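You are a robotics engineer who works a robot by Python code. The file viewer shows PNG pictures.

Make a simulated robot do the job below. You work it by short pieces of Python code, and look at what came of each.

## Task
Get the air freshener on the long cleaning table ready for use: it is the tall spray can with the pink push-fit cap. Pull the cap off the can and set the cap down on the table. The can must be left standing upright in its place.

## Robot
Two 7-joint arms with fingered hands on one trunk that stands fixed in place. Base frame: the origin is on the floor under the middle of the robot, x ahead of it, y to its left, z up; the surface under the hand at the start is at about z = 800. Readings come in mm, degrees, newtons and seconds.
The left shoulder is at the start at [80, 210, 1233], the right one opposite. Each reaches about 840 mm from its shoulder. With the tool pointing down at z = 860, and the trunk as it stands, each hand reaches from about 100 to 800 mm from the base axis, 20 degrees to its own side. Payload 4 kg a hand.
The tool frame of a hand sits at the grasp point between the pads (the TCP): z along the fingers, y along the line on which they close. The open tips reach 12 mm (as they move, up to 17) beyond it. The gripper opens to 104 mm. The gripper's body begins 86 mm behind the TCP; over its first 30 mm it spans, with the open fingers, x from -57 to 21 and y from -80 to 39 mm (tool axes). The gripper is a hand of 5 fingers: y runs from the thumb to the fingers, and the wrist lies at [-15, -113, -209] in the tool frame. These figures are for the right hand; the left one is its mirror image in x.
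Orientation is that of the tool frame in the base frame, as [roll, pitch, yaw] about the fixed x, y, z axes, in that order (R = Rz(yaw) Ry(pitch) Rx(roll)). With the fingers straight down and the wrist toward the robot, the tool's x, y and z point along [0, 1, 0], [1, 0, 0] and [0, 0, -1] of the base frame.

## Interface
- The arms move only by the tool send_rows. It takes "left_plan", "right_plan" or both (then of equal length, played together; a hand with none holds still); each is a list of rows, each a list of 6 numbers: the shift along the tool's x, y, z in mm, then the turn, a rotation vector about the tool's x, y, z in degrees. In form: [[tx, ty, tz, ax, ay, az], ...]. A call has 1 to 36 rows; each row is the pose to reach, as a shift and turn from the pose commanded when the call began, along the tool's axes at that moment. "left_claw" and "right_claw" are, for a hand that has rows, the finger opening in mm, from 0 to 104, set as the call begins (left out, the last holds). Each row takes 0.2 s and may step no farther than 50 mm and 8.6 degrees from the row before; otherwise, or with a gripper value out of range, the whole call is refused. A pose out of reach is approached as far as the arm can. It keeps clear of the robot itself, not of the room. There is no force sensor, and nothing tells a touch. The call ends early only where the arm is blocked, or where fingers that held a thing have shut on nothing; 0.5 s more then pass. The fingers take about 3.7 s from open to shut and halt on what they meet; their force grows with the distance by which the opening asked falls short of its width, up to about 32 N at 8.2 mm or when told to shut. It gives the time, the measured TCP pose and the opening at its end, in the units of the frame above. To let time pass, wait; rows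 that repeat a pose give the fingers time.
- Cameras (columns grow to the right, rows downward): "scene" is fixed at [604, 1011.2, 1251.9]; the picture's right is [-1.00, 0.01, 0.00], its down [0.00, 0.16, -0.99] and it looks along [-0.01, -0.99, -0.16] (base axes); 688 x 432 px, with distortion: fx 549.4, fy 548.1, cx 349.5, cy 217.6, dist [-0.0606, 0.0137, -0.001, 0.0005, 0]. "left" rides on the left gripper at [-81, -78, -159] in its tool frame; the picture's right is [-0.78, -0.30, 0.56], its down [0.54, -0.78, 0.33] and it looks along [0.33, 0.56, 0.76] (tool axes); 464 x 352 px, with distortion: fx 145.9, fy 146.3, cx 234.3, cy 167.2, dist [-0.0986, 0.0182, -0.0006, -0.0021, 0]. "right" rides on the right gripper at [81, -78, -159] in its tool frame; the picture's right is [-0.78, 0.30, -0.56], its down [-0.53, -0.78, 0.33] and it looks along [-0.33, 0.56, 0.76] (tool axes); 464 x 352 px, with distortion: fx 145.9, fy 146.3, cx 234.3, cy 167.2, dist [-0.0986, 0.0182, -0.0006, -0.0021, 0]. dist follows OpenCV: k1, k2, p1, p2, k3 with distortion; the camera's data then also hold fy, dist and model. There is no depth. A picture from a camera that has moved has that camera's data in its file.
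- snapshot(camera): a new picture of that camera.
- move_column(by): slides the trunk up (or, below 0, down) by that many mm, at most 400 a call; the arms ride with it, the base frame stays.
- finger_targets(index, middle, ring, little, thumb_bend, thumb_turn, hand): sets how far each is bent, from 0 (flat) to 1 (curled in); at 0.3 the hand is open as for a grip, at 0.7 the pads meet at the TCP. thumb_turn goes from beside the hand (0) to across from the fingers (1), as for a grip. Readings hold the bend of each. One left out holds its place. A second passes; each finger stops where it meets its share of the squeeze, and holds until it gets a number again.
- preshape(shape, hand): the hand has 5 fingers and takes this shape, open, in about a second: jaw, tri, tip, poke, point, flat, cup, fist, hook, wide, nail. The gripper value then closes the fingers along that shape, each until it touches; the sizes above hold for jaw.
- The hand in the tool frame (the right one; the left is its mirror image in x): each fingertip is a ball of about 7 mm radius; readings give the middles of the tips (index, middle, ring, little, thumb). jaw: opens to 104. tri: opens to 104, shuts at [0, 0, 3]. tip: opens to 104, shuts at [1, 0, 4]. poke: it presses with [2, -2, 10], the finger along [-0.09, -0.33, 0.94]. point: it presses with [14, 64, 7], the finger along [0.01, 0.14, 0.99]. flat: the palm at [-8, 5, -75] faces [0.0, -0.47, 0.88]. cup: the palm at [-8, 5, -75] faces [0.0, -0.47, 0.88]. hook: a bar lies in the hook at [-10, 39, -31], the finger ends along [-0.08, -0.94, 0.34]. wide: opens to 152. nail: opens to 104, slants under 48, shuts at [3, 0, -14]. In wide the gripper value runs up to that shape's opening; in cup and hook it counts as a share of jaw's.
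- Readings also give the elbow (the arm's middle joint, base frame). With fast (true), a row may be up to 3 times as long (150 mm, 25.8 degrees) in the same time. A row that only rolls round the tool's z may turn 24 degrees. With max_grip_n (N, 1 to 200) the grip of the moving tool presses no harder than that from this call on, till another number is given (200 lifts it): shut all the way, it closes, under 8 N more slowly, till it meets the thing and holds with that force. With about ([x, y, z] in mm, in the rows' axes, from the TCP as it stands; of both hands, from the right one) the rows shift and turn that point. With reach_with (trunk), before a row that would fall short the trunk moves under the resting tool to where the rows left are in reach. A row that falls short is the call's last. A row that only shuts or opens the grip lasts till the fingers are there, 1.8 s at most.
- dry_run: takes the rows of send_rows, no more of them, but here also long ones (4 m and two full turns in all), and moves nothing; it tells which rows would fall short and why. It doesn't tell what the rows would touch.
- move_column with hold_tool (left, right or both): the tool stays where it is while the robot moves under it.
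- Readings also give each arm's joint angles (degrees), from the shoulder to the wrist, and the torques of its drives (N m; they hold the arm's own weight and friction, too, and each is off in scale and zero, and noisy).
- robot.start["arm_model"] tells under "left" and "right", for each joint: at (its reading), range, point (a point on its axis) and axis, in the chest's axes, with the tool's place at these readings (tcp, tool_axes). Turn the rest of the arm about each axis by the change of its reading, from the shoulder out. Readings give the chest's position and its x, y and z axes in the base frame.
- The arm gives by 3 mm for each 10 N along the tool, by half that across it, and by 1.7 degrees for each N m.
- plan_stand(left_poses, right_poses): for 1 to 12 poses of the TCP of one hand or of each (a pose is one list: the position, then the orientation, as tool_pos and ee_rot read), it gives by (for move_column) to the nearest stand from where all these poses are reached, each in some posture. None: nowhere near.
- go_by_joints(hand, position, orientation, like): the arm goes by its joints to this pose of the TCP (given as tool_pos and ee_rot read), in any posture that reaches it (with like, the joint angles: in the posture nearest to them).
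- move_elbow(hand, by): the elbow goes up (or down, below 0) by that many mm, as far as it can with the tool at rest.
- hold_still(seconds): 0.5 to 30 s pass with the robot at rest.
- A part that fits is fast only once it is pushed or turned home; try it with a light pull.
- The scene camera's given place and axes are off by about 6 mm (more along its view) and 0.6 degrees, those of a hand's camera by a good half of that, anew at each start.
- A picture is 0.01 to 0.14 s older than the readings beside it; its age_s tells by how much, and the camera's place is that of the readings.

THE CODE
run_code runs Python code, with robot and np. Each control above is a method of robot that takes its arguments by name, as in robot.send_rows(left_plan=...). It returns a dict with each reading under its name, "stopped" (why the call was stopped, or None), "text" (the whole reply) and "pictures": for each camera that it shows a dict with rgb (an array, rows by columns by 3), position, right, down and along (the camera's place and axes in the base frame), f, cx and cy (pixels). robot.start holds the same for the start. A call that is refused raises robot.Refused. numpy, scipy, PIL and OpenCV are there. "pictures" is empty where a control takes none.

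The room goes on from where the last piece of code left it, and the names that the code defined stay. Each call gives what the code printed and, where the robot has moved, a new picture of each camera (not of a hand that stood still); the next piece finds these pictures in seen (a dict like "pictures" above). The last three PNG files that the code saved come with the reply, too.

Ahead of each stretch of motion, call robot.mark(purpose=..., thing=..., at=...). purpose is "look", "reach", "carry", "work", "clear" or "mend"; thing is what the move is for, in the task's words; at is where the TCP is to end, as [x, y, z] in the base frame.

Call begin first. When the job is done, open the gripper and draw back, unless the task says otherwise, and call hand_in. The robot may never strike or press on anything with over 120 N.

Request:
begin()

```text
The code runs in /workdir/runs/start0.
time_s: 0.0
left_tool_pos: [475.5, 187.1, 1213.9]
left_ee_rot: [-179.9, 0.0, 90.0]
left_finger_gap: 103.7
left_shape: jaw
left_bend: [0.3, 0.3, 0.3, 0.3, 0.3, 0.97]
left_fingertips: [[-6.7, 58.0, 3.0], [11.1, 59.1, 3.5], [28.3, 60.4, 0.8], [42.9, 57.2, -18.3], [0.7, -58.7, 2.2]]
left_joint angles: [39.0, 89.1, -42.8, 104.1, 64.6, -115.4, 46.8]
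left_joint torques: [-0.64, 11.88, 4.39, -0.79, -0.79, 0.77, 0.03]
left_elbow: [302.1, 413.4, 1215.2]
right_tool_pos: [495.5, -324.6, 1124.3]
right_ee_rot: [-179.9, 0.0, 89.9]
right_finger_gap: 103.7
right_shape: jaw
right_bend: [0.3, 0.3, 0.3, 0.3, 0.3, 0.97]
right_fingertips: [[5.7, 58.2, 2.5], [-10.5, 59.2, 4.3], [-27.9, 59.0, -0.6], [-42.6, 57.4, -19.0], [-0.2, -58.7, 2.6]]
right_joint angles: [42.8, 59.4, -23.8, 103.2, 38.4, -115.4, 7.3]
right_joint torques: [-0.75, 14.98, 1.79, -0.07, 0.1, 1.34, 0.03]
right_elbow: [258.3, -383.5, 1063.3]
trunk travel left (down, up): [-608.0, 232.0]
chest position: [3.5, 0.4, 1232.5]
chest axes: [[1.0, -0.0002, -0.0027], [0.0002, 1.0, 0.0002], [0.0027, -0.0002, 1.0]]
at 0 s; pictures: scene, right, left
```

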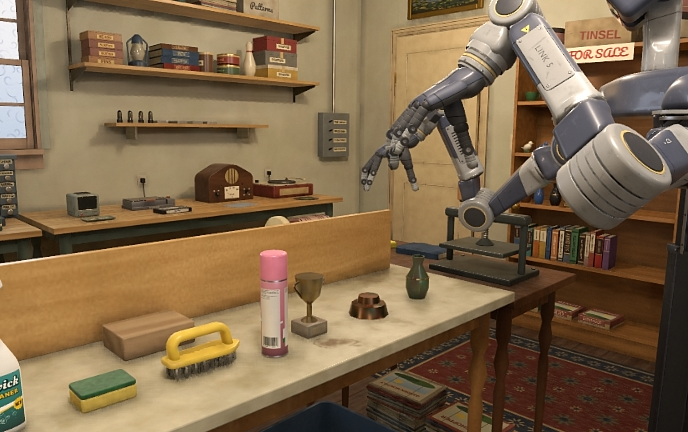

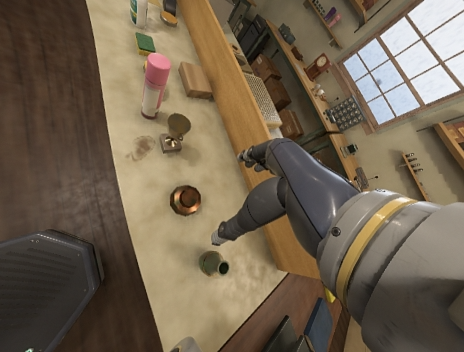

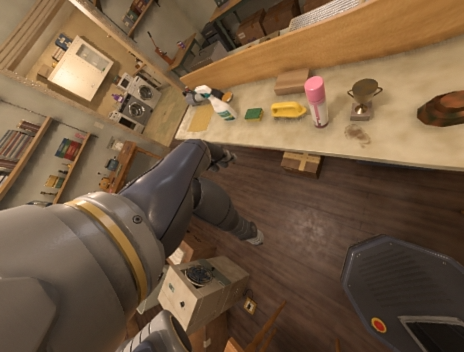

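```python
from PIL import Image
import cv2
s=robot.start
print(s.keys())
for k,v in s['pictures'].items():
    print(k,{a:b for a,b in v.items() if a!='rgb'})
print(s['arm_model'])
def up(p,name,f=3,box=None):
    im=Image.fromarray(p['rgb'] if isinstance(p,dict) else p)
    if box: im=im.crop(box)
    im=im.resize((im.width*f,im.height*f),Image.LANCZOS); im.save(name)
up(s['pictures']['scene'],'a.png',2)
up(s['pictures']['left'],'b.png',3)
up(s['pictures']['right'],'c.png',3)
```

```text
dict_keys(['stopped', 'text', 'time_s', 'left_tool_pos', 'left_ee_rot', 'left_finger_gap', 'left_shape', 'left_bend', 'left_fingertips', 'left_joint angles', 'left_joint torques', 'left_elbow', 'right_tool_pos', 'right_ee_rot', 'right_finger_gap', 'right_shape', 'right_bend', 'right_fingertips', 'right_joint angles', 'right_joint torques', 'right_elbow', 'trunk travel left (down, up)', 'chest position', 'chest axes', 'pictures', 'arm_model'])
scene {'position': array([ 604. , 1011.2, 1251.9]), 'right': array([-0.9999,  0.0108,  0.    ]), 'down': array([ 0.0017,  0.161 , -0.987 ]), 'along': array([-0.0107, -0.9869, -0.161 ]), 'f': 549.4, 'cx': 349.5, 'cy': 217.6, 'fy': 548.1, 'dist': array([-0.0606,  0.0137, -0.001 ,  0.0005,  0.    ]), 'model': 'radial', 'age_s': 0.089}
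right {'position': array([ 417.6, -242.8, 1283.6]), 'right': array([ 0.2971, -0.7761,  0.5563]), 'down': array([-0.7774, -0.5348, -0.3311]), 'along': array([ 0.5546, -0.3341, -0.7621]), 'f': 145.9, 'cx': 234.3, 'cy': 167.2, 'fy': 146.3, 'dist': array([-0.0986,  0.0182, -0.0006, -0.0021,  0.    ]), 'model': 'radial', 'age_s': 0.114}
left {'position': array([ 396.8,  105.7, 1373.2]), 'right': array([-0.2977, -0.7761, -0.5559]), 'down': array([-0.7768,  0.5355, -0.3315]), 'along': array([ 0.5549,  0.3331, -0.7622]), 'f': 145.9, 'cx': 234.3, 'cy': 167.2, 'fy': 146.3, 'dist': array([-0.0986,  0.0182, -0.0006, -0.0021,  0.    ]), 'model': 'radial', 'age_s': 0.103}
{'left': {'at': [39.05, 89.08, -42.81, 104.13, 64.57, -115.43, 46.8], 'range': [[-107.0, 107.0], [-66.0, 124.0], [-147.0, 147.0], [2.0, 147.0], [-164.0, 164.0], [-115.0, 115.0], [-172.0, 172.0]], 'point': [[76.5, 210.3, 70.3], [76.7, 210.3, 0.3], [146.5, 267.0, -1.0], [300.9, 409.6, -18.7], [306.0, 336.8, 46.8], [353.5, 202.5, 192.8], [395.8, 202.5, 137.1]], 'axis': [[-0.0027, 0.0002, 1.0], [0.63, -0.7766, 0.0019], [-0.7765, -0.6299, 0.0141], [0.4556, -0.5768, -0.6781], [-0.2324, 0.6582, -0.7161], [-0.5805, -0.6846, -0.4409], [-0.605, 0.0002, 0.7962]], 'slides': [False, False, False, False, False, False, False], 'tcp': [467.8, 187.5, -15.9], 'tool_axes': [[0.0001, 1.0, -0.0002], [1.0, -0.0001, 0.004], [0.004, -0.0002, -1.0]]}, 'right': {'at': [42.8, 59.38, -23.84, 103.24, 38.43, -115.44, 7.31], 'range': [[-107.0, 107.0], [-66.0, 124.0], [-147.0, 147.0], [2.0, 147.0], [-164.0, 164.0], [-115.0, 115.0], [-172.0, 172.0]], 'point': [[76.5, -209.7, 70.4], [76.7, -209.7, 0.4], [133.6, -262.4, -45.3], [254.2, -384.8, -167.7], [282.6, -362.3, -76.5], [375.0, -338.9, 103.8], [417.4, -338.9, 48.1]], 'axis': [[0.0027, -0.0002, -1.0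], [-0.6794, -0.7337, -0.0017], [0.6328, -0.5848, -0.5075], [-0.4713, -0.8109, 0.3468], [0.453, 0.1147, 0.8841], [0.1012, -0.9919, 0.0769], [0.6053, 0.0, -0.796]], 'slides': [False, False, False, False, False, False, False], 'tcp': [489.4, -323.9, -104.9], 'tool_axes': [[0.0001, 1.0, 0.0002], [1.0, -0.0001, 0.0044], [0.0044, 0.0002, -1.0]]}}
at 0 s; pictures: a.png, b.png, c.png
```

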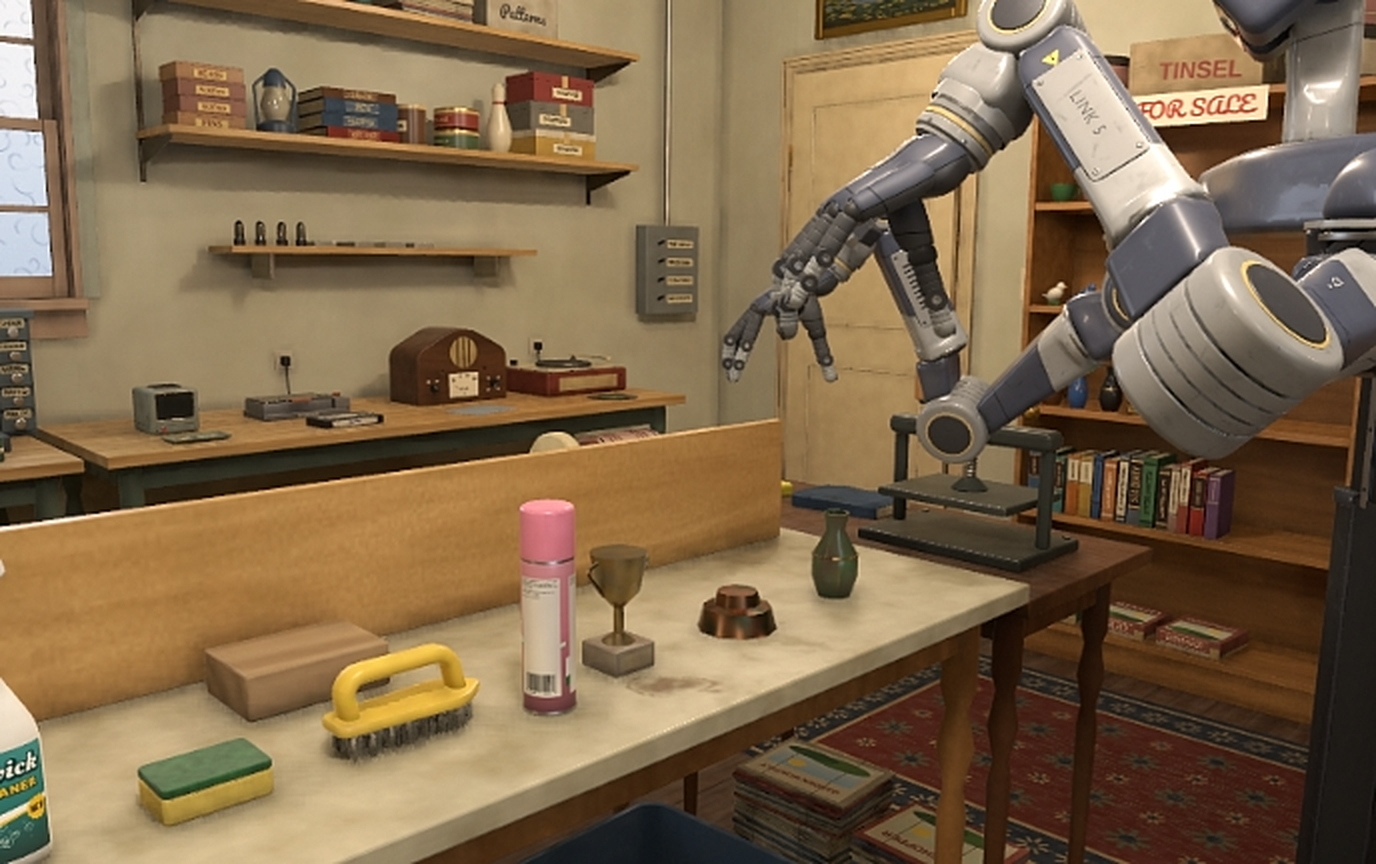

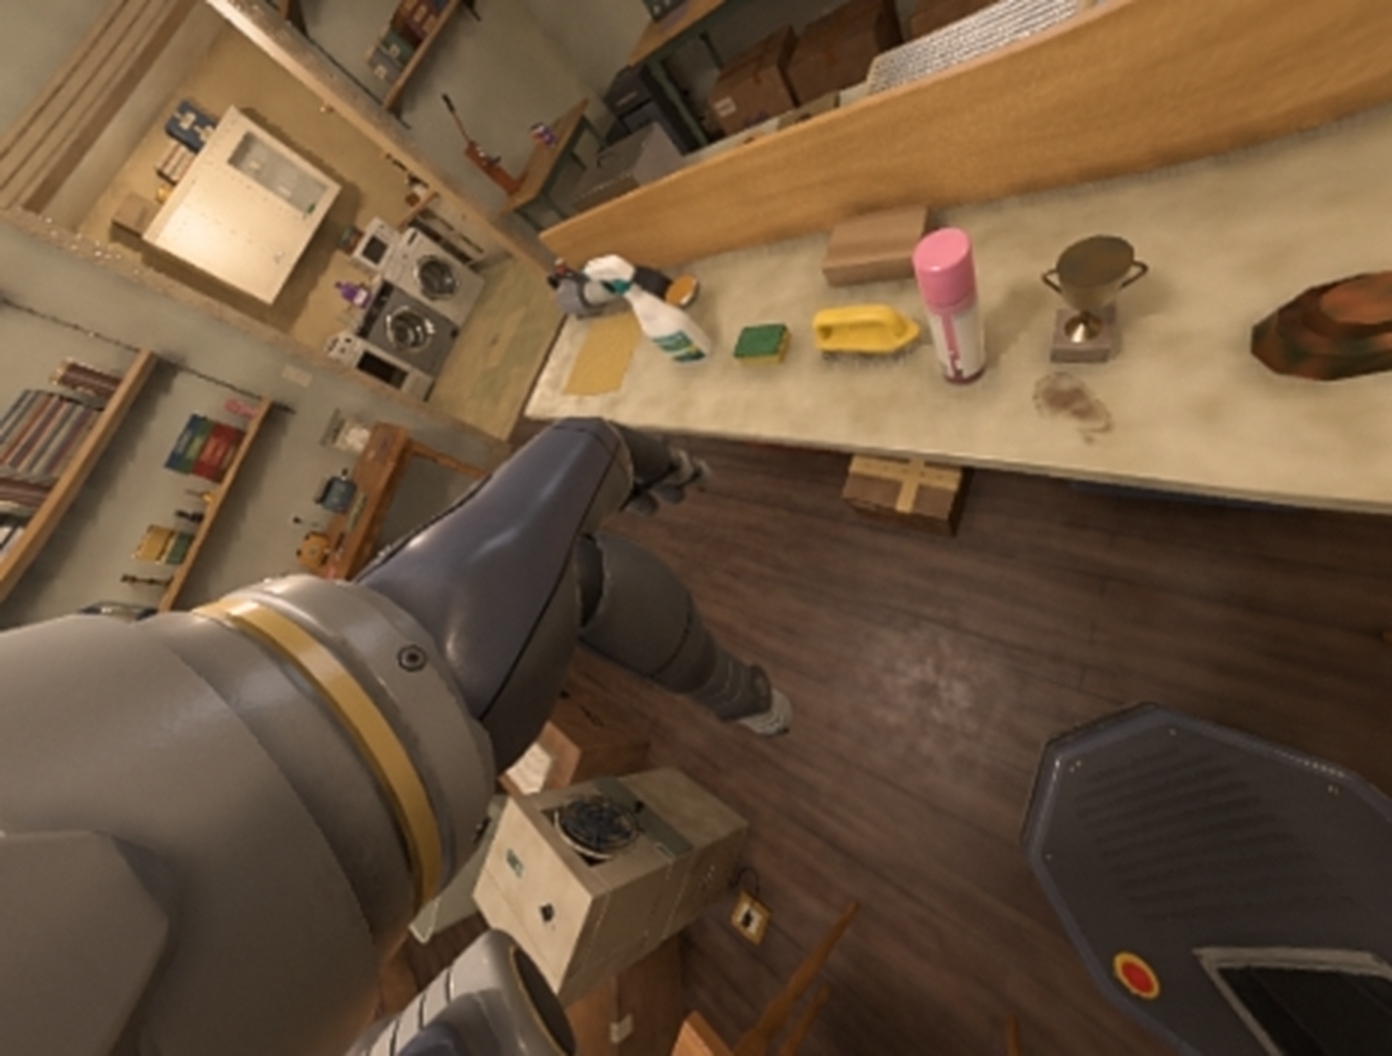

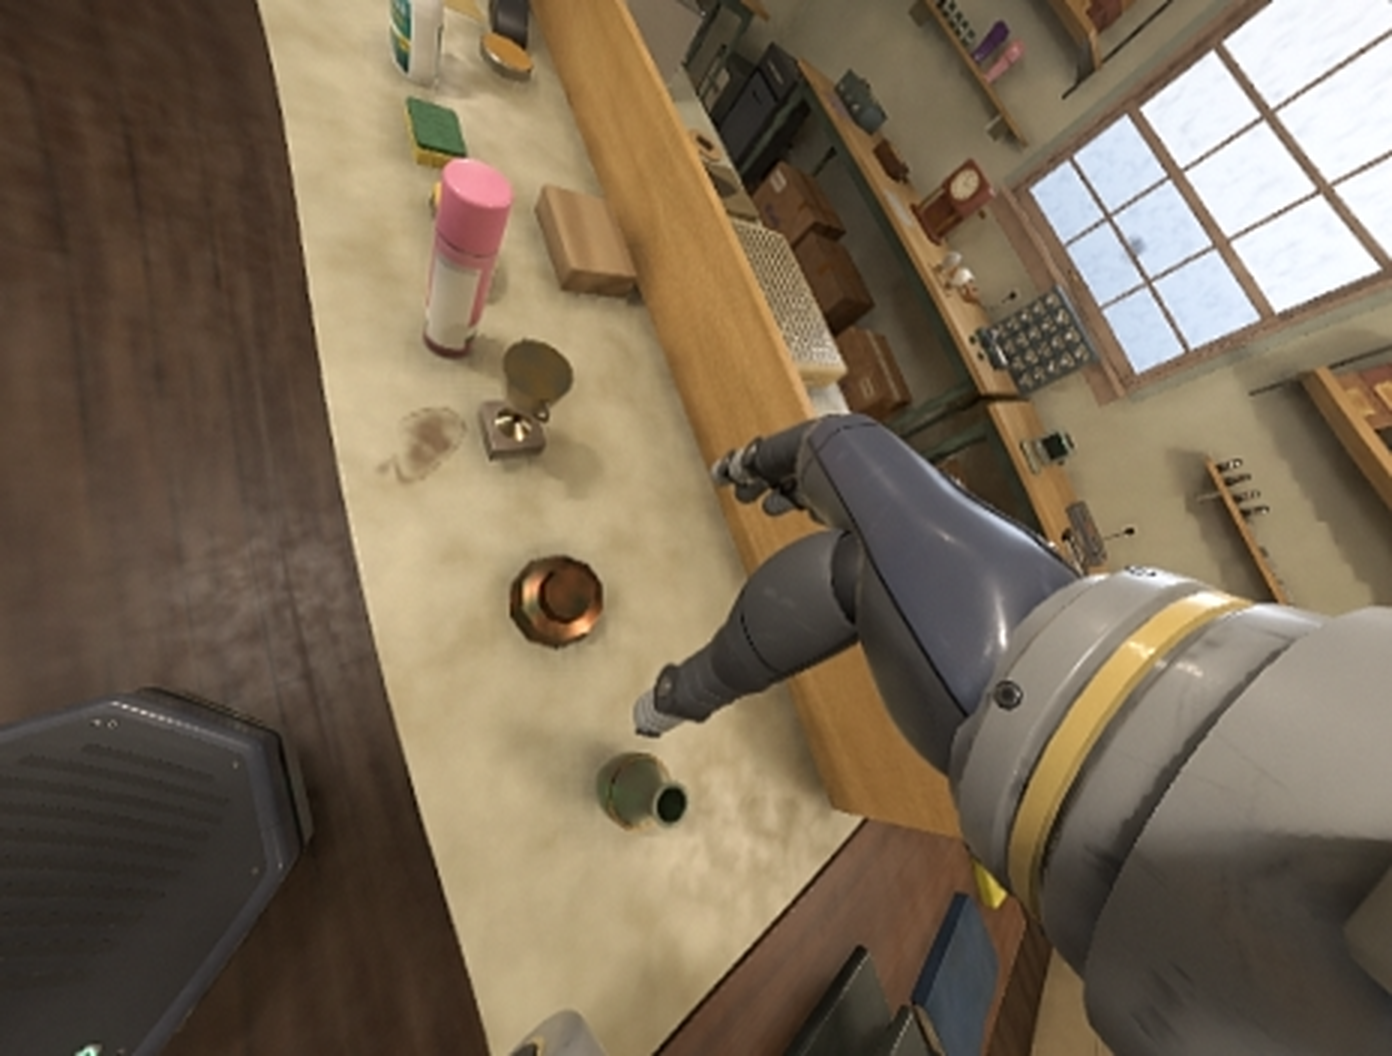

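```python
from PIL import ImageDraw
from scipy.spatial.transform import Rotation as Rot
def K(p): return np.array([[p['f'],0,p['cx']],[0,p['fy'],p['cy']],[0,0,1.]])
def Rc(p):
    M=np.array([p['right'],p['down'],p['along']]);U,_,V=np.linalg.svd(M);return U@V
def ray(p,u,v):
    xy=cv2.undistortPointsIter(np.array([[[u,v]]],float),K(p),np.array(p['dist']),None,None,(3,100,1e-9))[0,0]
    d=Rc(p).T@np.array([xy[0],xy[1],1.]);return np.array(p['position']),d/np.linalg.norm(d)
def proj(p,X):
    X=np.atleast_2d(np.array(X,float));c=(X-p['position'])@Rc(p).T
    uv,_=cv2.projectPoints(c,np.zeros(3),np.zeros(3),K(p),np.array(p['dist']));return uv[:,0]
def tri(*obs):
    A=np.zeros((3,3));b=np.zeros(3);rs=[ray(*o) for o in obs]
    for o,d in rs:
        M=np.eye(3)-np.outer(d,d);A+=M;b+=M@o
    X=np.linalg.solve(A,b)
    return X.round(1),[round(np.linalg.norm(np.cross(X-o,d)),1) for o,d in rs]
def onz(p,u,v,z):
    o,d=ray(p,u,v);return (o+d*(z-o[2])/d[2]).round(1)
def crop(p,name,box,f=8,pts=None,step=10):
    im=Image.fromarray(p['rgb']).crop(box);im=im.resize((im.width*f,im.height*f),Image.BICUBIC)
    d=ImageDraw.Draw(im)
    for u in range((box[0]//step+1)*step,box[2],step):
        x=(u-box[0]+.5)*f;d.line([x,0,x,8],fill='cyan');d.text((x+2,8),str(u),fill='cyan')
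    for v in range((box[1]//step+1)*step,box[3],step):
        y=(v-box[1]+.5)*f;d.line([0,y,8,y],fill='cyan');d.text((10,y-5),str(v),fill='cyan')
    if pts is not None:
        for u,v in pts:
            x=(u-box[0]+.5)*f;y=(v-box[1]+.5)*f;d.ellipse([x-1,y-1,x+1,y+1],fill='lime')
    im.save(name)
P=s['pictures']
crop(P['scene'],'a.png',(230,235,350,370),8)
crop(P['left'],'b.png',(285,60,395,140),10)
crop(P['right'],'c.png',(115,40,215,165),8)
```

```text
at 0 s; pictures: a.png, b.png, c.png
```

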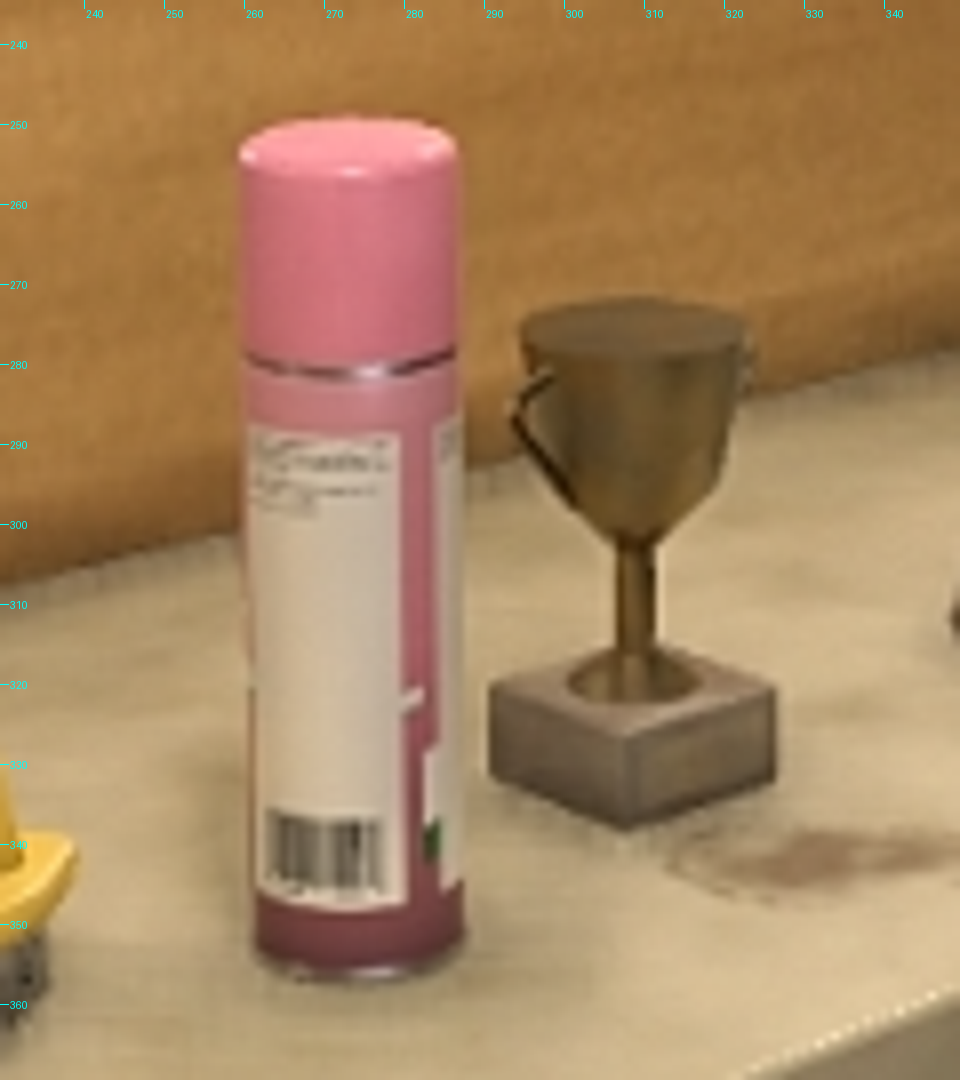

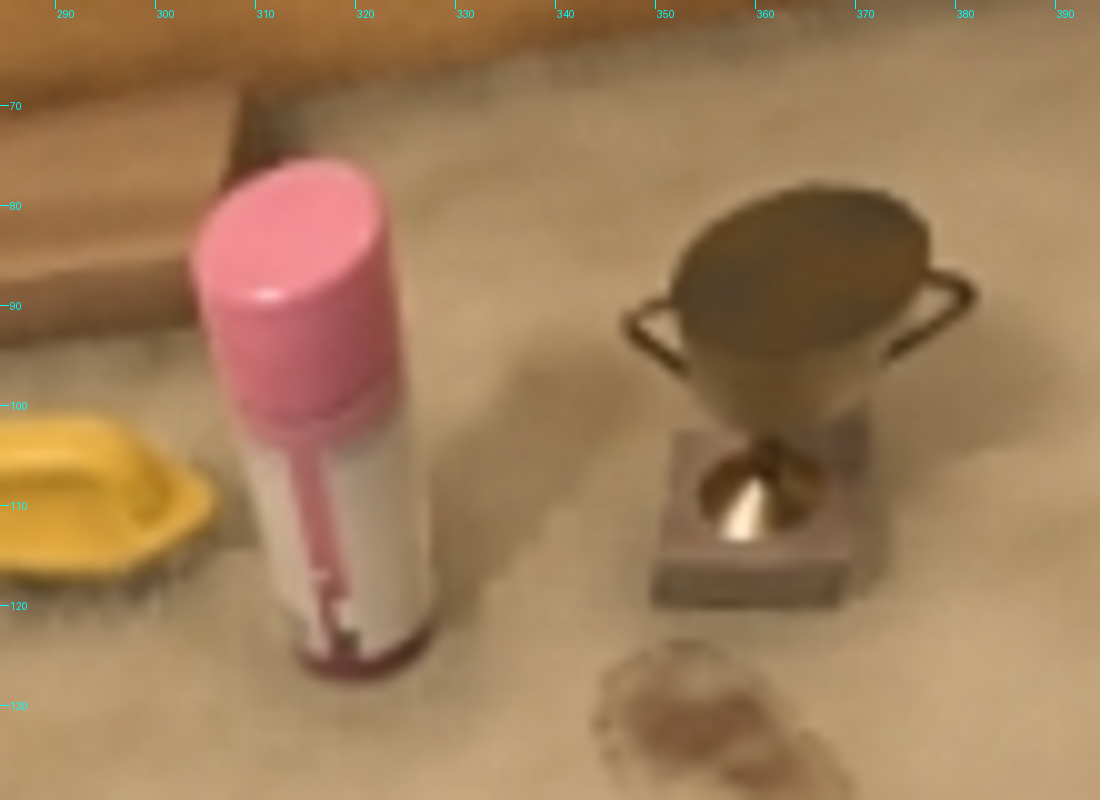

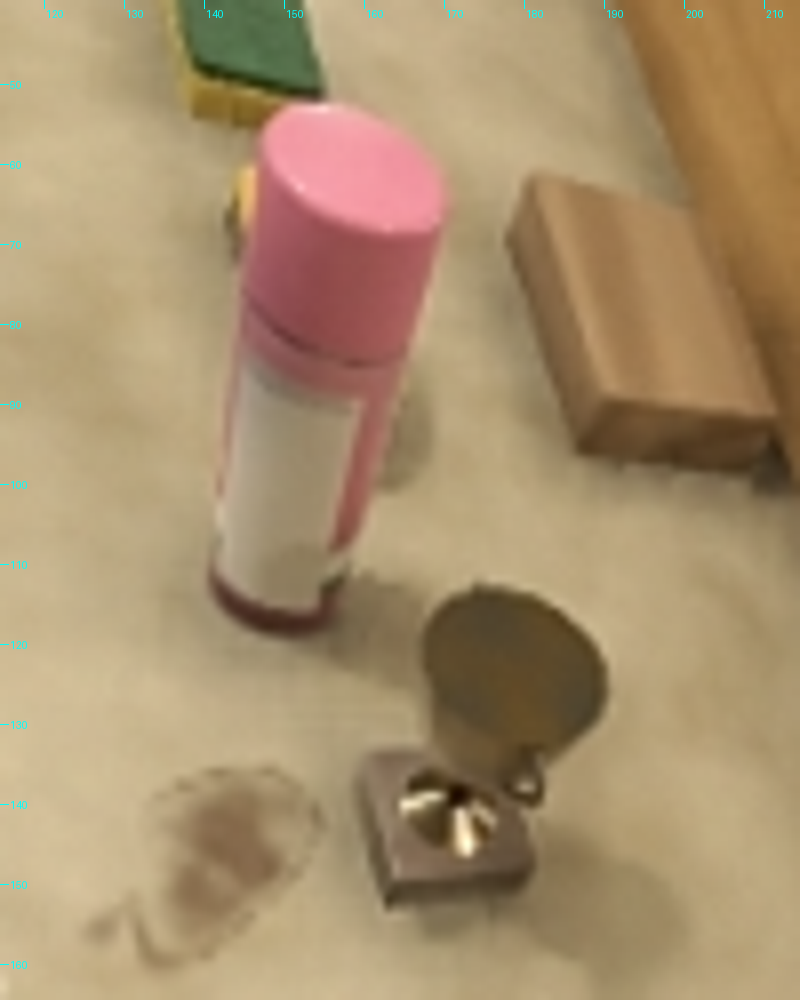

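```python
S,L,Rr=P['scene'],P['left'],P['right']
print('cap top',tri((S,273,252.6),(L,313.3,82.6),(Rr,158.4,60.3)))
print(tri((S,273,252.6),(L,313.3,82.6)),tri((L,313.3,82.6),(Rr,158.4,60.3)))
print('trophy top',tri((S,309,275),(L,364.5,86.5),(Rr,178.7,123.5)))
print('stain',tri((S,331,341.6),(L,354.5,131.5),(Rr,144,145)))
print('trophy corner bottom',tri((S,307.8,338),(L,349.6,120.2)))
print('trophy corner top',tri((S,307.8,326.3),(L,350,115.3),(Rr,160.5,133.5)))
print('trophy corner2 bottom',tri((S,326.3,331.5),(L,368.5,120.3),(Rr,163,152.6)))
```

```text
cap top (array([ 748.7,  -72.9, 1010.2]), [np.float64(6.8), np.float64(5.2), np.float64(4.9)])
(array([ 750.8,  -79.2, 1005.3]), [np.float64(4.5), np.float64(4.5)]) (array([ 742.6,  -73.7, 1019.9]), [np.float64(0.1), np.float64(0.1)])
trophy top (array([ 685.7, -193.9,  930.2]), [np.float64(7.2), np.float64(6.3), np.float64(4.8)])
stain (array([ 637. , -133.8,  794.6]), [np.float64(7.7), np.float64(7.6), np.float64(5.3)])
trophy corner bottom (array([ 688.8, -161.8,  787.8]), [np.float64(4.3), np.float64(4.3)])
trophy corner top (array([ 688.9, -154.2,  822.9]), [np.float64(8.0), np.float64(6.4), np.float64(5.8)])
trophy corner2 bottom (array([ 648. , -195. ,  794.4]), [np.float64(6.9), np.float64(7.1), np.float64(6.7)])
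at 0 s; pictures: none, as the robot has not moved
```

```python
def topdown(p,z,name,x0=300,x1=1200,y0=-600,y1=500,sc=1.0):
    xs=np.arange(x1,x0,-1/sc);ys=np.arange(y1,y0,-1/sc)
    X,Y=np.meshgrid(xs,ys,indexing='ij')
    Pts=np.stack([X,Y,np.full_like(X,z)],-1).reshape(-1,3)
    c=(Pts-p['position'])@Rc(p).T
    x=c[:,0]/c[:,2];y=c[:,1]/c[:,2];r2=x*x+y*y;k1,k2,p1,p2,_=p['dist']
    f=1+k1*r2+k2*r2*r2
    u=(x*f+2*p1*x*y+p2*(r2+2*x*x))*p['f']+p['cx'];v=(y*f+p1*(r2+2*y*y)+2*p2*x*y)*p['fy']+p['cy']
    u[c[:,2]<1]=-1
    im=cv2.remap(p['rgb'],u.reshape(X.shape).astype('f4'),v.reshape(X.shape).astype('f4'),cv2.INTER_CUBIC)
    im=Image.fromarray(im);d=ImageDraw.Draw(im)
    for xx in range(x0,x1+1,100):
        d.line([0,(x1-xx)*sc,im.width,(x1-xx)*sc],fill=(0,200,200));d.text((2,(x1-xx)*sc),f'x{xx}',fill='cyan')
    for yy in range(y0,y1+1,100):
        d.line([(y1-yy)*sc,0,(y1-yy)*sc,im.height],fill=(0,200,200));d.text(((y1-yy)*sc+2,12),f'y{yy}',fill='cyan')
    im.save(name)
topdown(S,795,'a.png');topdown(L,800,'b.png');topdown(Rr,800,'c.png')
```

```text
at 0 s; pictures: a.png, b.png, c.png
```

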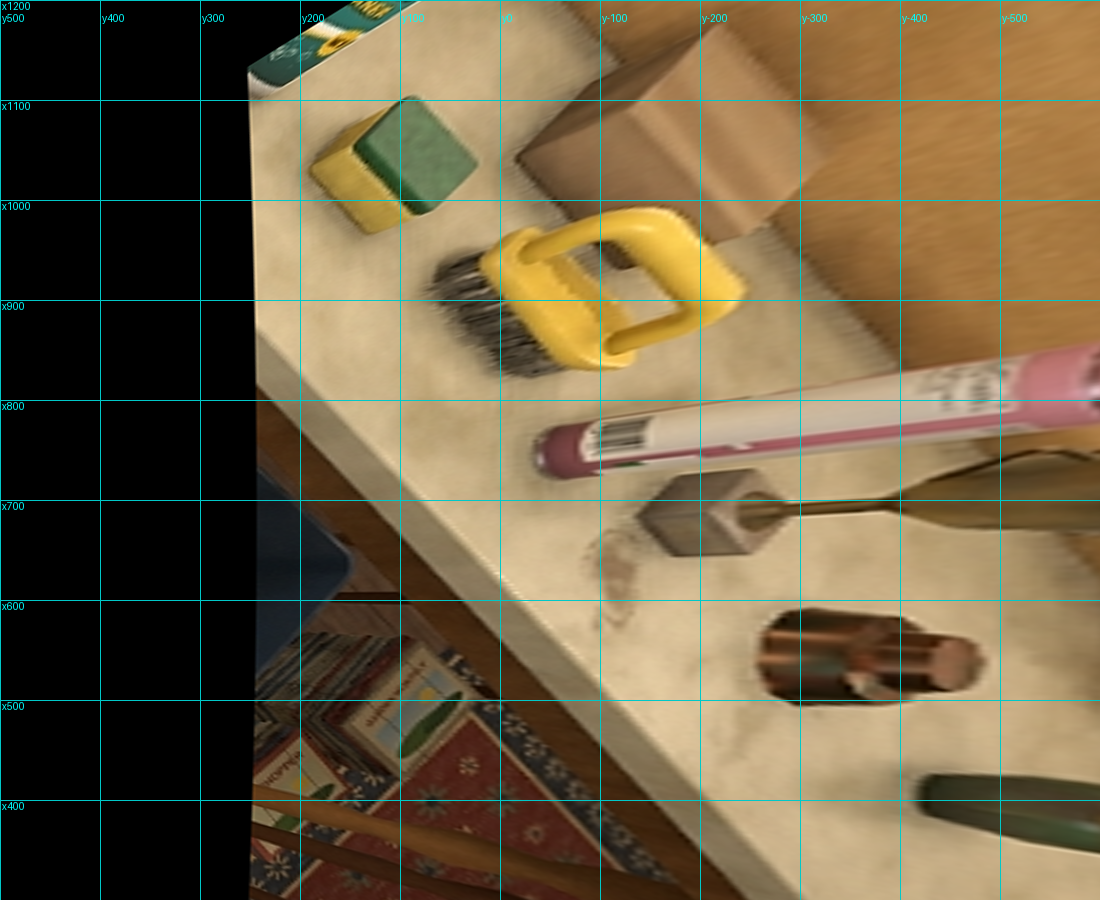

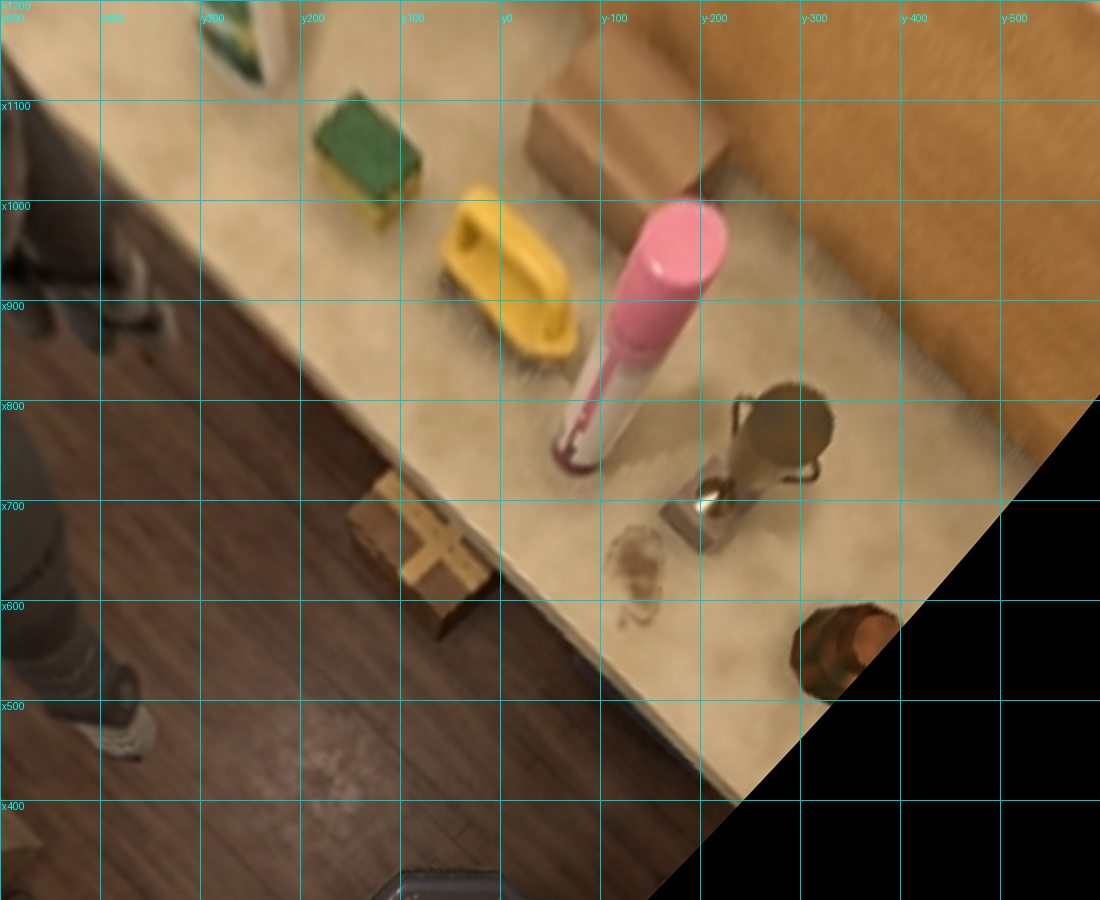

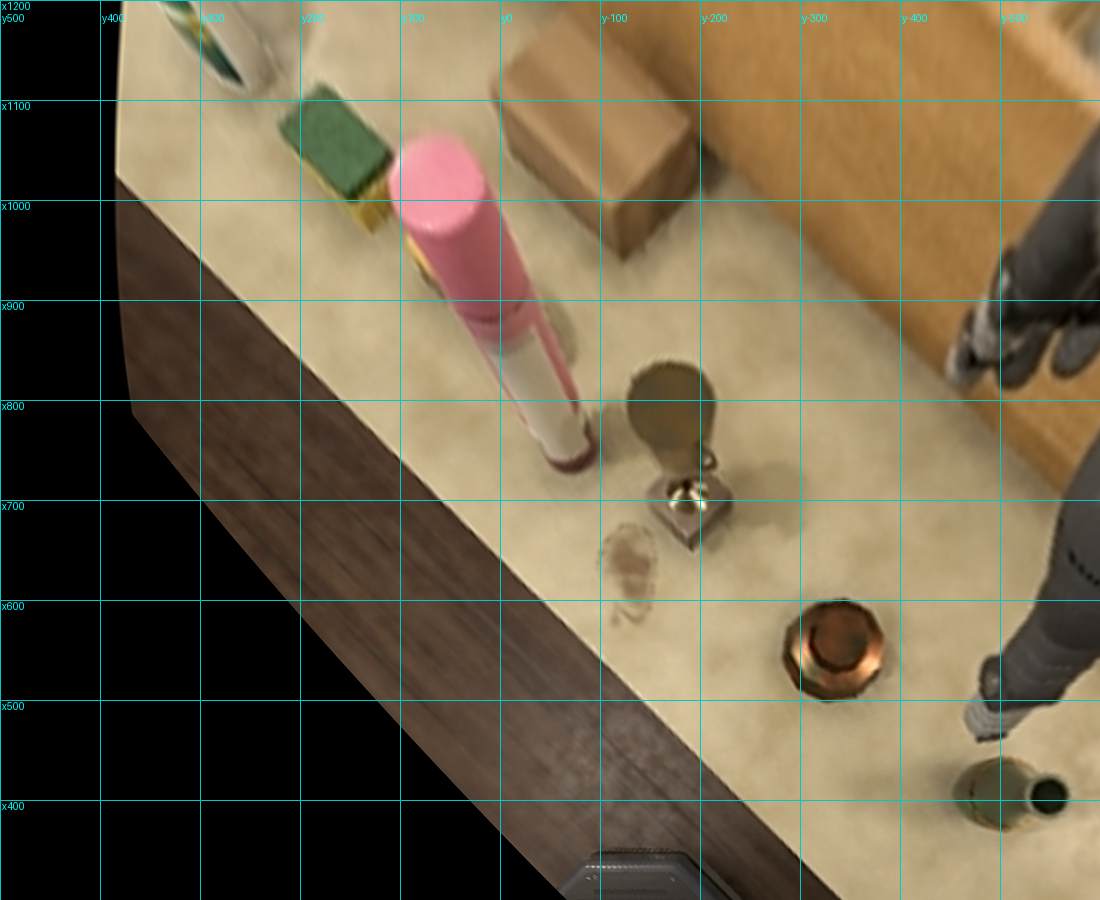

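```python
def Rof(rpy): return Rot.from_euler('xyz',rpy,degrees=True)
def side_left(psi):
    a=np.radians(psi);z=np.array([np.cos(a),np.sin(a),0]);x=np.array([0,0,-1.]);return Rot.from_matrix(np.array([x,np.cross(z,x),z]).T)
def top(h):
    a=np.radians(h);y=np.array([np.cos(a),np.sin(a),0]);z=np.array([0,0,-1.]);return Rot.from_matrix(np.array([np.cross(y,z),y,z]).T)
import warnings;warnings.filterwarnings('ignore')
def pose(p,R): return [float(a) for a in list(p)+list(R.as_euler('xyz',degrees=True))]
can=np.array([748,-73.])
for psi in(-50,-60,-70):
  for h in (10,25):
    r=robot.plan_stand(left_poses=[pose([*can,900],side_left(psi))],right_poses=[pose([*can,985],top(h)),pose([*can,1075],top(h)),pose([565,-200,826],top(h))])
    print(psi,h,r['text'])
print('brush handle',tri((S,197,331),(L,285,104)), 'brush tip',tri((S,238.5,341),(L,305.5,109)))
print('board top', onz(S,389,209,980),onz(S,0,262,980), onz(S,389,266,797))
print('vase top',tri((S,418,256),(Rr,223,267)))
```

```text
-50 10 by: None
-50 25 by: None
-60 10 by: None
-60 25 by: None
-70 10 by: None
-70 25 by: None
brush handle (array([893.1,  -9.8, 861.6]), [np.float64(2.0), np.float64(2.0)]) brush tip (array([827.3, -64.5, 822.4]), [np.float64(7.2), np.float64(7.2)])
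board top [ 449.6 -836.1  980. ] [1320.9  -84.1  980. ] [ 452.9 -769.8  797. ]
vase top (array([ 402.3, -482.6,  899.5]), [np.float64(5.9), np.float64(5.9)])
at 0 s; pictures: scene
```

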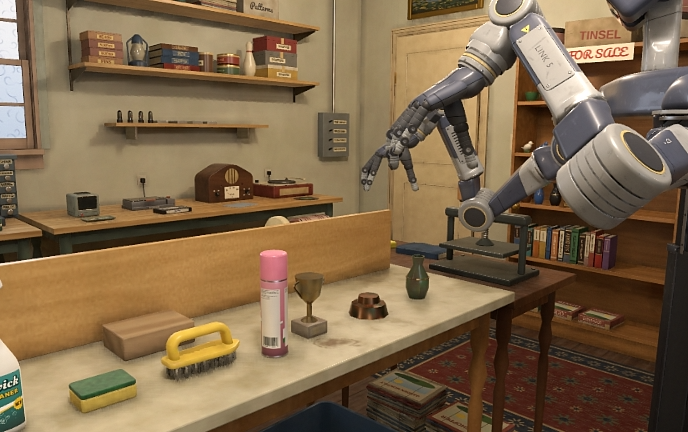

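```python
for psi in(-40,-50,-60,-70):
    print('L',psi,robot.plan_stand(left_poses=[pose([*can,900],side_left(psi))])['text'])
for p in ([*can,985],[*can,1075],[565,-200,826]):
    print('R',p,robot.plan_stand(right_poses=[pose(p,top(10))])['text'])
AM=s['arm_model']
def fk(side,q,st):
    m=AM[side];R=np.eye(3);t=np.zeros(3);pts=[]
    for i in range(7):
        a=np.array(m['axis'][i]);a=a/np.linalg.norm(a);p=np.array(m['point'][i])
        pts.append(R@p+t)
        Ri=Rot.from_rotvec(a*np.radians(q[i]-m['at'][i])).as_matrix()
        t=R@(p-Ri@p)+t;R=R@Ri
    C=np.array(st['chest axes']).T;c=np.array(st['chest position'])
    return C@(R@np.array(m['tcp'])+t)+c, C@R@np.array(m['tool_axes']).T, np.array([C@p+c for p in pts])
for sd in('left','right'):
    q=np.array(s[sd+'_joint angles']);print(fk(sd,q,s))
    for e in (2,10,20,30,45,60):
        q[3]=e;pts=fk(sd,q,s)[2];print(e,np.linalg.norm(pts[5]-pts[1]))
```

```text
L -40 by: -300.0
L -50 by: -300.0
L -60 by: -300.0
L -70 by: -300.0
R [np.float64(748.0), np.float64(-73.0), 985] by: None
R [np.float64(748.0), np.float64(-73.0), 1075] by: None
R [565, -200, 826] by: 0.0
(array([ 471.35445223,  187.37263423, 1215.531896  ]), array([[ 1.41824214e-03,  1.00000969e+00,  1.39215940e-03],
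       [ 9.99998890e-01, -1.41877733e-03, -5.82968848e-04],
       [-5.80851072e-04,  1.39300424e-03, -1.00001055e+00]]), array([[  80.23187   ,  210.67064   , 1302.63551   ],
       [  80.24288221,  210.68459039, 1232.63497   ],
       [ 150.10054962,  267.31027223, 1231.18923981],
       [ 304.61212237,  409.75010291, 1213.17172748],
       [ 309.83180161,  336.94332664, 1278.65497436],
       [ 357.61850354,  202.60235308, 1424.52421175],
       [ 399.77323608,  202.52546768, 1368.71392336]]))
2 599.1059495159999
10 594.1264873684557
20 583.8359201462815
30 569.1020003272175
45 538.9241569928724
60 499.5251241948941
(array([ 492.79318741, -323.86744816, 1126.43293694]), array([[ 1.16817892e-03,  1.00000941e+00,  2.55107607e-03],
       [ 9.99999165e-01, -1.16952199e-03,  6.56031415e-04],
       [ 6.59110640e-04,  2.55036732e-03, -1.00000990e+00]]), array([[  80.14814   , -209.32938   , 1302.65151   ],
       [  80.15914   , -209.31542   , 1232.65097   ],
       [ 136.93695096, -262.02853683, 1186.81384114],
       [ 257.22001486, -384.44594549, 1064.11872658],
       [ 285.87521945, -362.0355118 , 1155.26130929],
       [ 378.76292808, -338.84146511, 1335.33802706],
       [ 421.05998951, -338.86107046, 1279.55950125]]))
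2 599.2634249745464
10 594.2766428067044
20 583.9759111357181
30 569.2307776790798
45 539.0343451668268
60 499.61489387883813
at 0 s; pictures: scene
```

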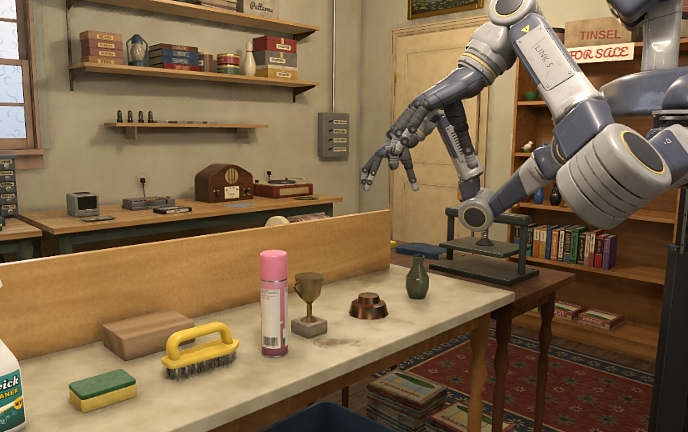

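```python
cmd={sd:(np.array(s[sd+'_tool_pos'],float),Rof(s[sd+'_ee_rot'])) for sd in('left','right')}
def rel(sd,p,R,base=None):
    p0,R0=base or cmd[sd]
    return [float(a) for a in np.r_[R0.inv().apply(np.array(p,float)-p0),(R0.inv()*R).as_rotvec(degrees=True)]]
def topt(h,t):
    return top(h)*Rot.from_euler('y',t,degrees=True)
for h,t in((10,0),(-10,15),(-25,25),(-40,30)):
    R=topt(h,t);print(h,t,R.as_matrix().T.round(2).tolist(),'wrist',(np.array([*can,985])+R.apply([-15,-113,-209])).round())
    r=robot.dry_run(right_plan=[rel('right',[*can,1100],R),rel('right',[*can,985],R),rel('right',[*can,1075],R),rel('right',[565,-200,1000],R),rel('right',[565,-200,826],R)])
    print(r['text'])
R=side_left(-55)
print(robot.dry_run(left_plan=[rel('left',np.array([*can,900])-R.apply([0,0,110]),R),rel('left',[*can,900],R)])['text'])
```

```text
10 0 [[-0.17, 0.98, 0.0], [0.98, 0.17, 0.0], [0.0, 0.0, -1.0]] wrist [ 639. -107. 1194.]
every row is in reach
right fingertips at the last pose, as now bent (base frame): [[620.0, -183.0, 824.0], [624.0, -200.0, 823.0], [627.0, -217.0, 827.0], [628.0, -232.0, 846.0], [506.0, -210.0, 825.0]]
-10 15 [[0.17, 0.95, 0.26], [0.98, -0.17, 0.0], [0.04, 0.25, -0.97]] wrist [ 625. -121. 1183.]
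every row is in reach
right fingertips at the last pose, as now bent (base frame): [[622.0, -203.0, 826.0], [621.0, -219.0, 821.0], [618.0, -236.0, 820.0], [612.0, -255.0, 834.0], [506.0, -189.0, 825.0]]
-25 25 [[0.38, 0.82, 0.42], [0.91, -0.42, 0.0], [0.18, 0.38, -0.91]] wrist [ 603. -118. 1168.]
every row is in reach
right fingertips at the last pose, as now bent (base frame): [[619.0, -218.0, 827.0], [614.0, -232.0, 819.0], [607.0, -247.0, 815.0], [596.0, -266.0, 826.0], [511.0, -174.0, 825.0]]
-40 30 [[0.56, 0.66, 0.5], [0.77, -0.64, 0.0], [0.32, 0.38, -0.87]] wrist [ 586.  -90. 1158.]
every row is in reach
right fingertips at the last pose, as now bent (base frame): [[613.0, -231.0, 828.0], [604.0, -243.0, 818.0], [594.0, -256.0, 813.0], [578.0, -272.0, 822.0], [519.0, -161.0, 825.0]]
every row is in reach
left fingertips at the last pose, as now bent (base frame): [[795.0, -42.0, 907.0], [797.0, -42.0, 890.0], [795.0, -38.0, 873.0], [782.0, -25.0, 858.0], [699.0, -108.0, 901.0]]
at 0 s; pictures: scene
```

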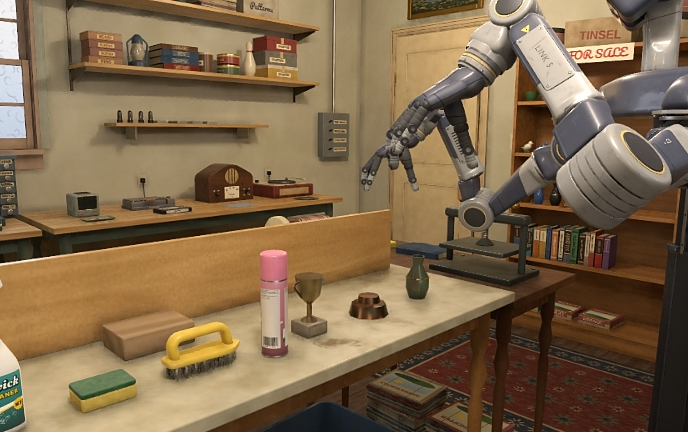

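```python
from scipy.spatial.transform import Slerp
from scipy.interpolate import CubicSpline
def ease(n):
    t=np.arange(1,n+1)/n;return (1-np.cos(np.pi*t))/2
def path(sd,p,R,n,ctrl=None):
    p0,R0=cmd[sd];p=np.array(p,float);R=R0 if R is None else R
    sl=Slerp([0,1],Rot.concatenate([R0,R]));out=[]
    for u in ease(n):
        pts=[p0]+[np.array(c,float) for c in (ctrl or [])]+[p]
        while len(pts)>1: pts=[a*(1-u)+b*u for a,b in zip(pts[:-1],pts[1:])]
        out.append((pts[0],sl(min(u,1))))
    return out
def brief(r):
    print('t',r['time_s'],'stopped',r['stopped'],'chest',r['chest position'])
    for sd in('left','right'):
        print(sd,r[sd+'_tool_pos'],r[sd+'_ee_rot'],'gap',r[sd+'_finger_gap'],'cmd',cmd[sd][0].round(1),'rot err',(Rof(r[sd+'_ee_rot'])*cmd[sd][1].inv()).as_rotvec(degrees=True).round(1))
        print('   q',r[sd+'_joint angles'],'tau',r[sd+'_joint torques'],'elbow',r[sd+'_elbow'])
        print('   tips',r[sd+'_fingertips'],r[sd+'_bend'])
def go(left=None,right=None,dry=False,**kw):
    global last
    a={}
    if left: a['left_plan']=[rel('left',*x) for x in left]
    if right: a['right_plan']=[rel('right',*x) for x in right]
    if dry:
        t=robot.dry_run(**a)['text'];print(t);return t
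    last=r=robot.send_rows(**a,**kw)
    if left: cmd['left']=left[-1]
    if right: cmd['right']=right[-1]
    brief(r)
    if r['stopped'] or 'short' in r['text']: print(r['text'])
    return r
RL=side_left(-58);RR=top(10)
preL=np.array([*can,910])-RL.apply([0,0,95])
robot.mark(purpose='reach',thing='spray can and its pink cap',at=[748,-73,910])
r=robot.move_column(by=-80)
for sd in cmd: cmd[sd]=(cmd[sd][0]+[0,0,-80],cmd[sd][1])
brief(r)
pl=path('left',preL,RL,22);pr=path('right',[*can,1075],RR,22,ctrl=[[600,-220,1080]])
if 'every row is in reach' in go(pl,pr,dry=True): r=go(pl,pr)
```

```text
t 1.5 stopped None chest [3.0, -0.1, 1153.8]
left [474.6, 187.3, 1134.0] [-179.9, 0.0, 90.0] gap 103.7 cmd [ 475.5  187.1 1133.9] rot err [0. 0. 0.]
   q [39.0, 89.1, -42.9, 104.2, 64.6, -115.5, 46.9] tau [0.17, 11.61, 4.59, -0.29, -0.95, 0.95, 0.08] elbow [305.3, 410.0, 1134.1]
   tips [[-6.7, 58.0, 3.0], [11.1, 59.1, 3.5], [28.3, 60.4, 0.8], [42.9, 57.2, -18.3], [0.7, -58.7, 2.2]] [0.3, 0.3, 0.3, 0.3, 0.3, 0.97]
right [494.7, -325.3, 1045.1] [-179.9, -0.1, 89.9] gap 103.7 cmd [ 495.5 -324.6 1044.3] rot err [ 0.1 -0.   0. ]
   q [42.8, 59.4, -23.7, 103.2, 38.5, -115.5, 7.3] tau [-0.46, 14.64, 1.19, 0.05, -0.05, 1.44, -0.02] elbow [257.4, -382.5, 984.8]
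   tips [[5.7, 58.2, 2.5], [-10.5, 59.2, 4.3], [-27.9, 59.0, -0.6], [-42.6, 57.4, -19.0], [-0.2, -58.7, 2.6]] [0.3, 0.3, 0.3, 0.3, 0.3, 0.97]
every row is in reach
left fingertips at the last pose, as now bent (base frame): [[746.0, 36.0, 917.0], [748.0, 36.0, 900.0], [746.0, 39.0, 883.0], [734.0, 54.0, 868.0], [646.0, -25.0, 911.0]]
right fingertips at the last pose, as now bent (base frame): [[802.0, -56.0, 1074.0], [806.0, -73.0, 1073.0], [809.0, -89.0, 1077.0], [810.0, -104.0, 1096.0], [688.0, -82.0, 1074.0]]
t 7.0 stopped None chest [4.4, -1.5, 1151.4]
left [696.0, 7.0, 910.0] [-102.4, 89.8, -160.5] gap 103.7 cmd [697.7   7.6 910. ] rot err [-0.1  0.2 -0.1]
   q [8.1, 28.9, -32.8, 64.6, 16.8, 0.5, 88.3] tau [-0.28, 11.94, 2.16, 6.99, -0.14, 1.87, -0.09] elbow [209.1, 239.4, 880.0]
   tips [[-6.7, 58.0, 3.0], [11.1, 59.1, 3.5], [28.3, 60.4, 0.8], [42.9, 57.2, -18.3], [0.7, -58.7, 2.2]] [0.3, 0.3, 0.3, 0.3, 0.3, 0.97]
right [746.6, -72.5, 1075.0] [-180.0, 0.1, 100.0] gap 103.7 cmd [ 748.  -73. 1075.] rot err [-0.1 -0.   0. ]
   q [-2.1, 94.6, -42.7, 24.3, 40.6, -75.3, 9.2] tau [-1.13, 23.26, 0.82, 1.19, 0.05, 1.27, 0.01] elbow [383.0, -212.5, 1159.7]
   tips [[5.7, 58.2, 2.5], [-10.5, 59.2, 4.3], [-27.9, 59.0, -0.6], [-42.6, 57.4, -19.0], [-0.2, -58.7, 2.6]] [0.3, 0.3, 0.3, 0.3, 0.3, 0.97]
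at 7 s; pictures: scene, right, left
```

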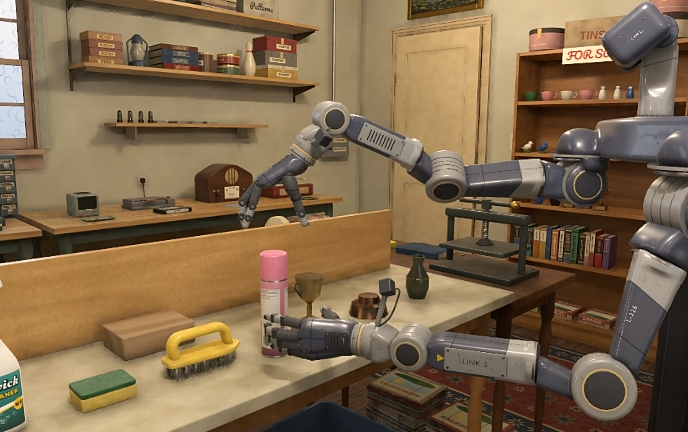

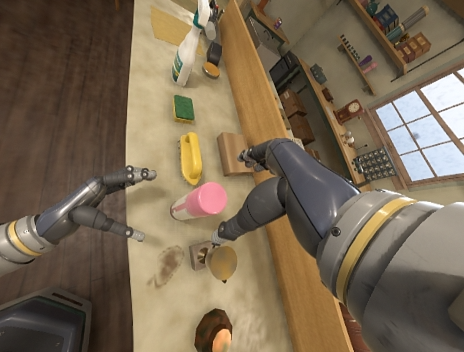

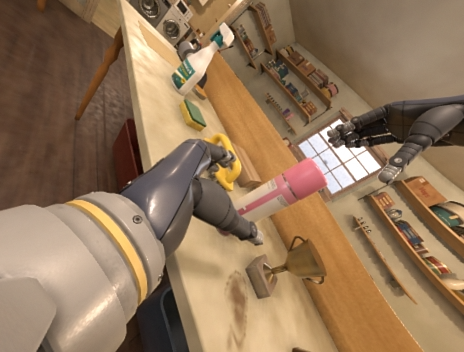

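```python
P1=dict(seen);st1=last
def circ(c,z,r,n=40):
    a=np.linspace(0,2*np.pi,n,endpoint=False);return np.c_[c[0]+r*np.cos(a),c[1]+r*np.sin(a),np.full(n,z)]
def tips(st,sd): return Rof(st[sd+'_ee_rot']).apply(np.array(st[sd+'_fingertips']))+st[sd+'_tool_pos']
M=np.r_[circ(can,1015,27),circ(can,962,27),circ(can,800,27),tips(st1,'left'),tips(st1,'right')]
crop(P1['scene'],'a.png',(220,200,340,370),6,proj(P1['scene'],M))
crop(P1['left'],'b.png',(200,110,410,300),5,proj(P1['left'],M))
crop(P1['right'],'c.png',(120,140,260,290),7,proj(P1['right'],M))
```

```text
at 7 s; pictures: a.png, b.png, c.png
```

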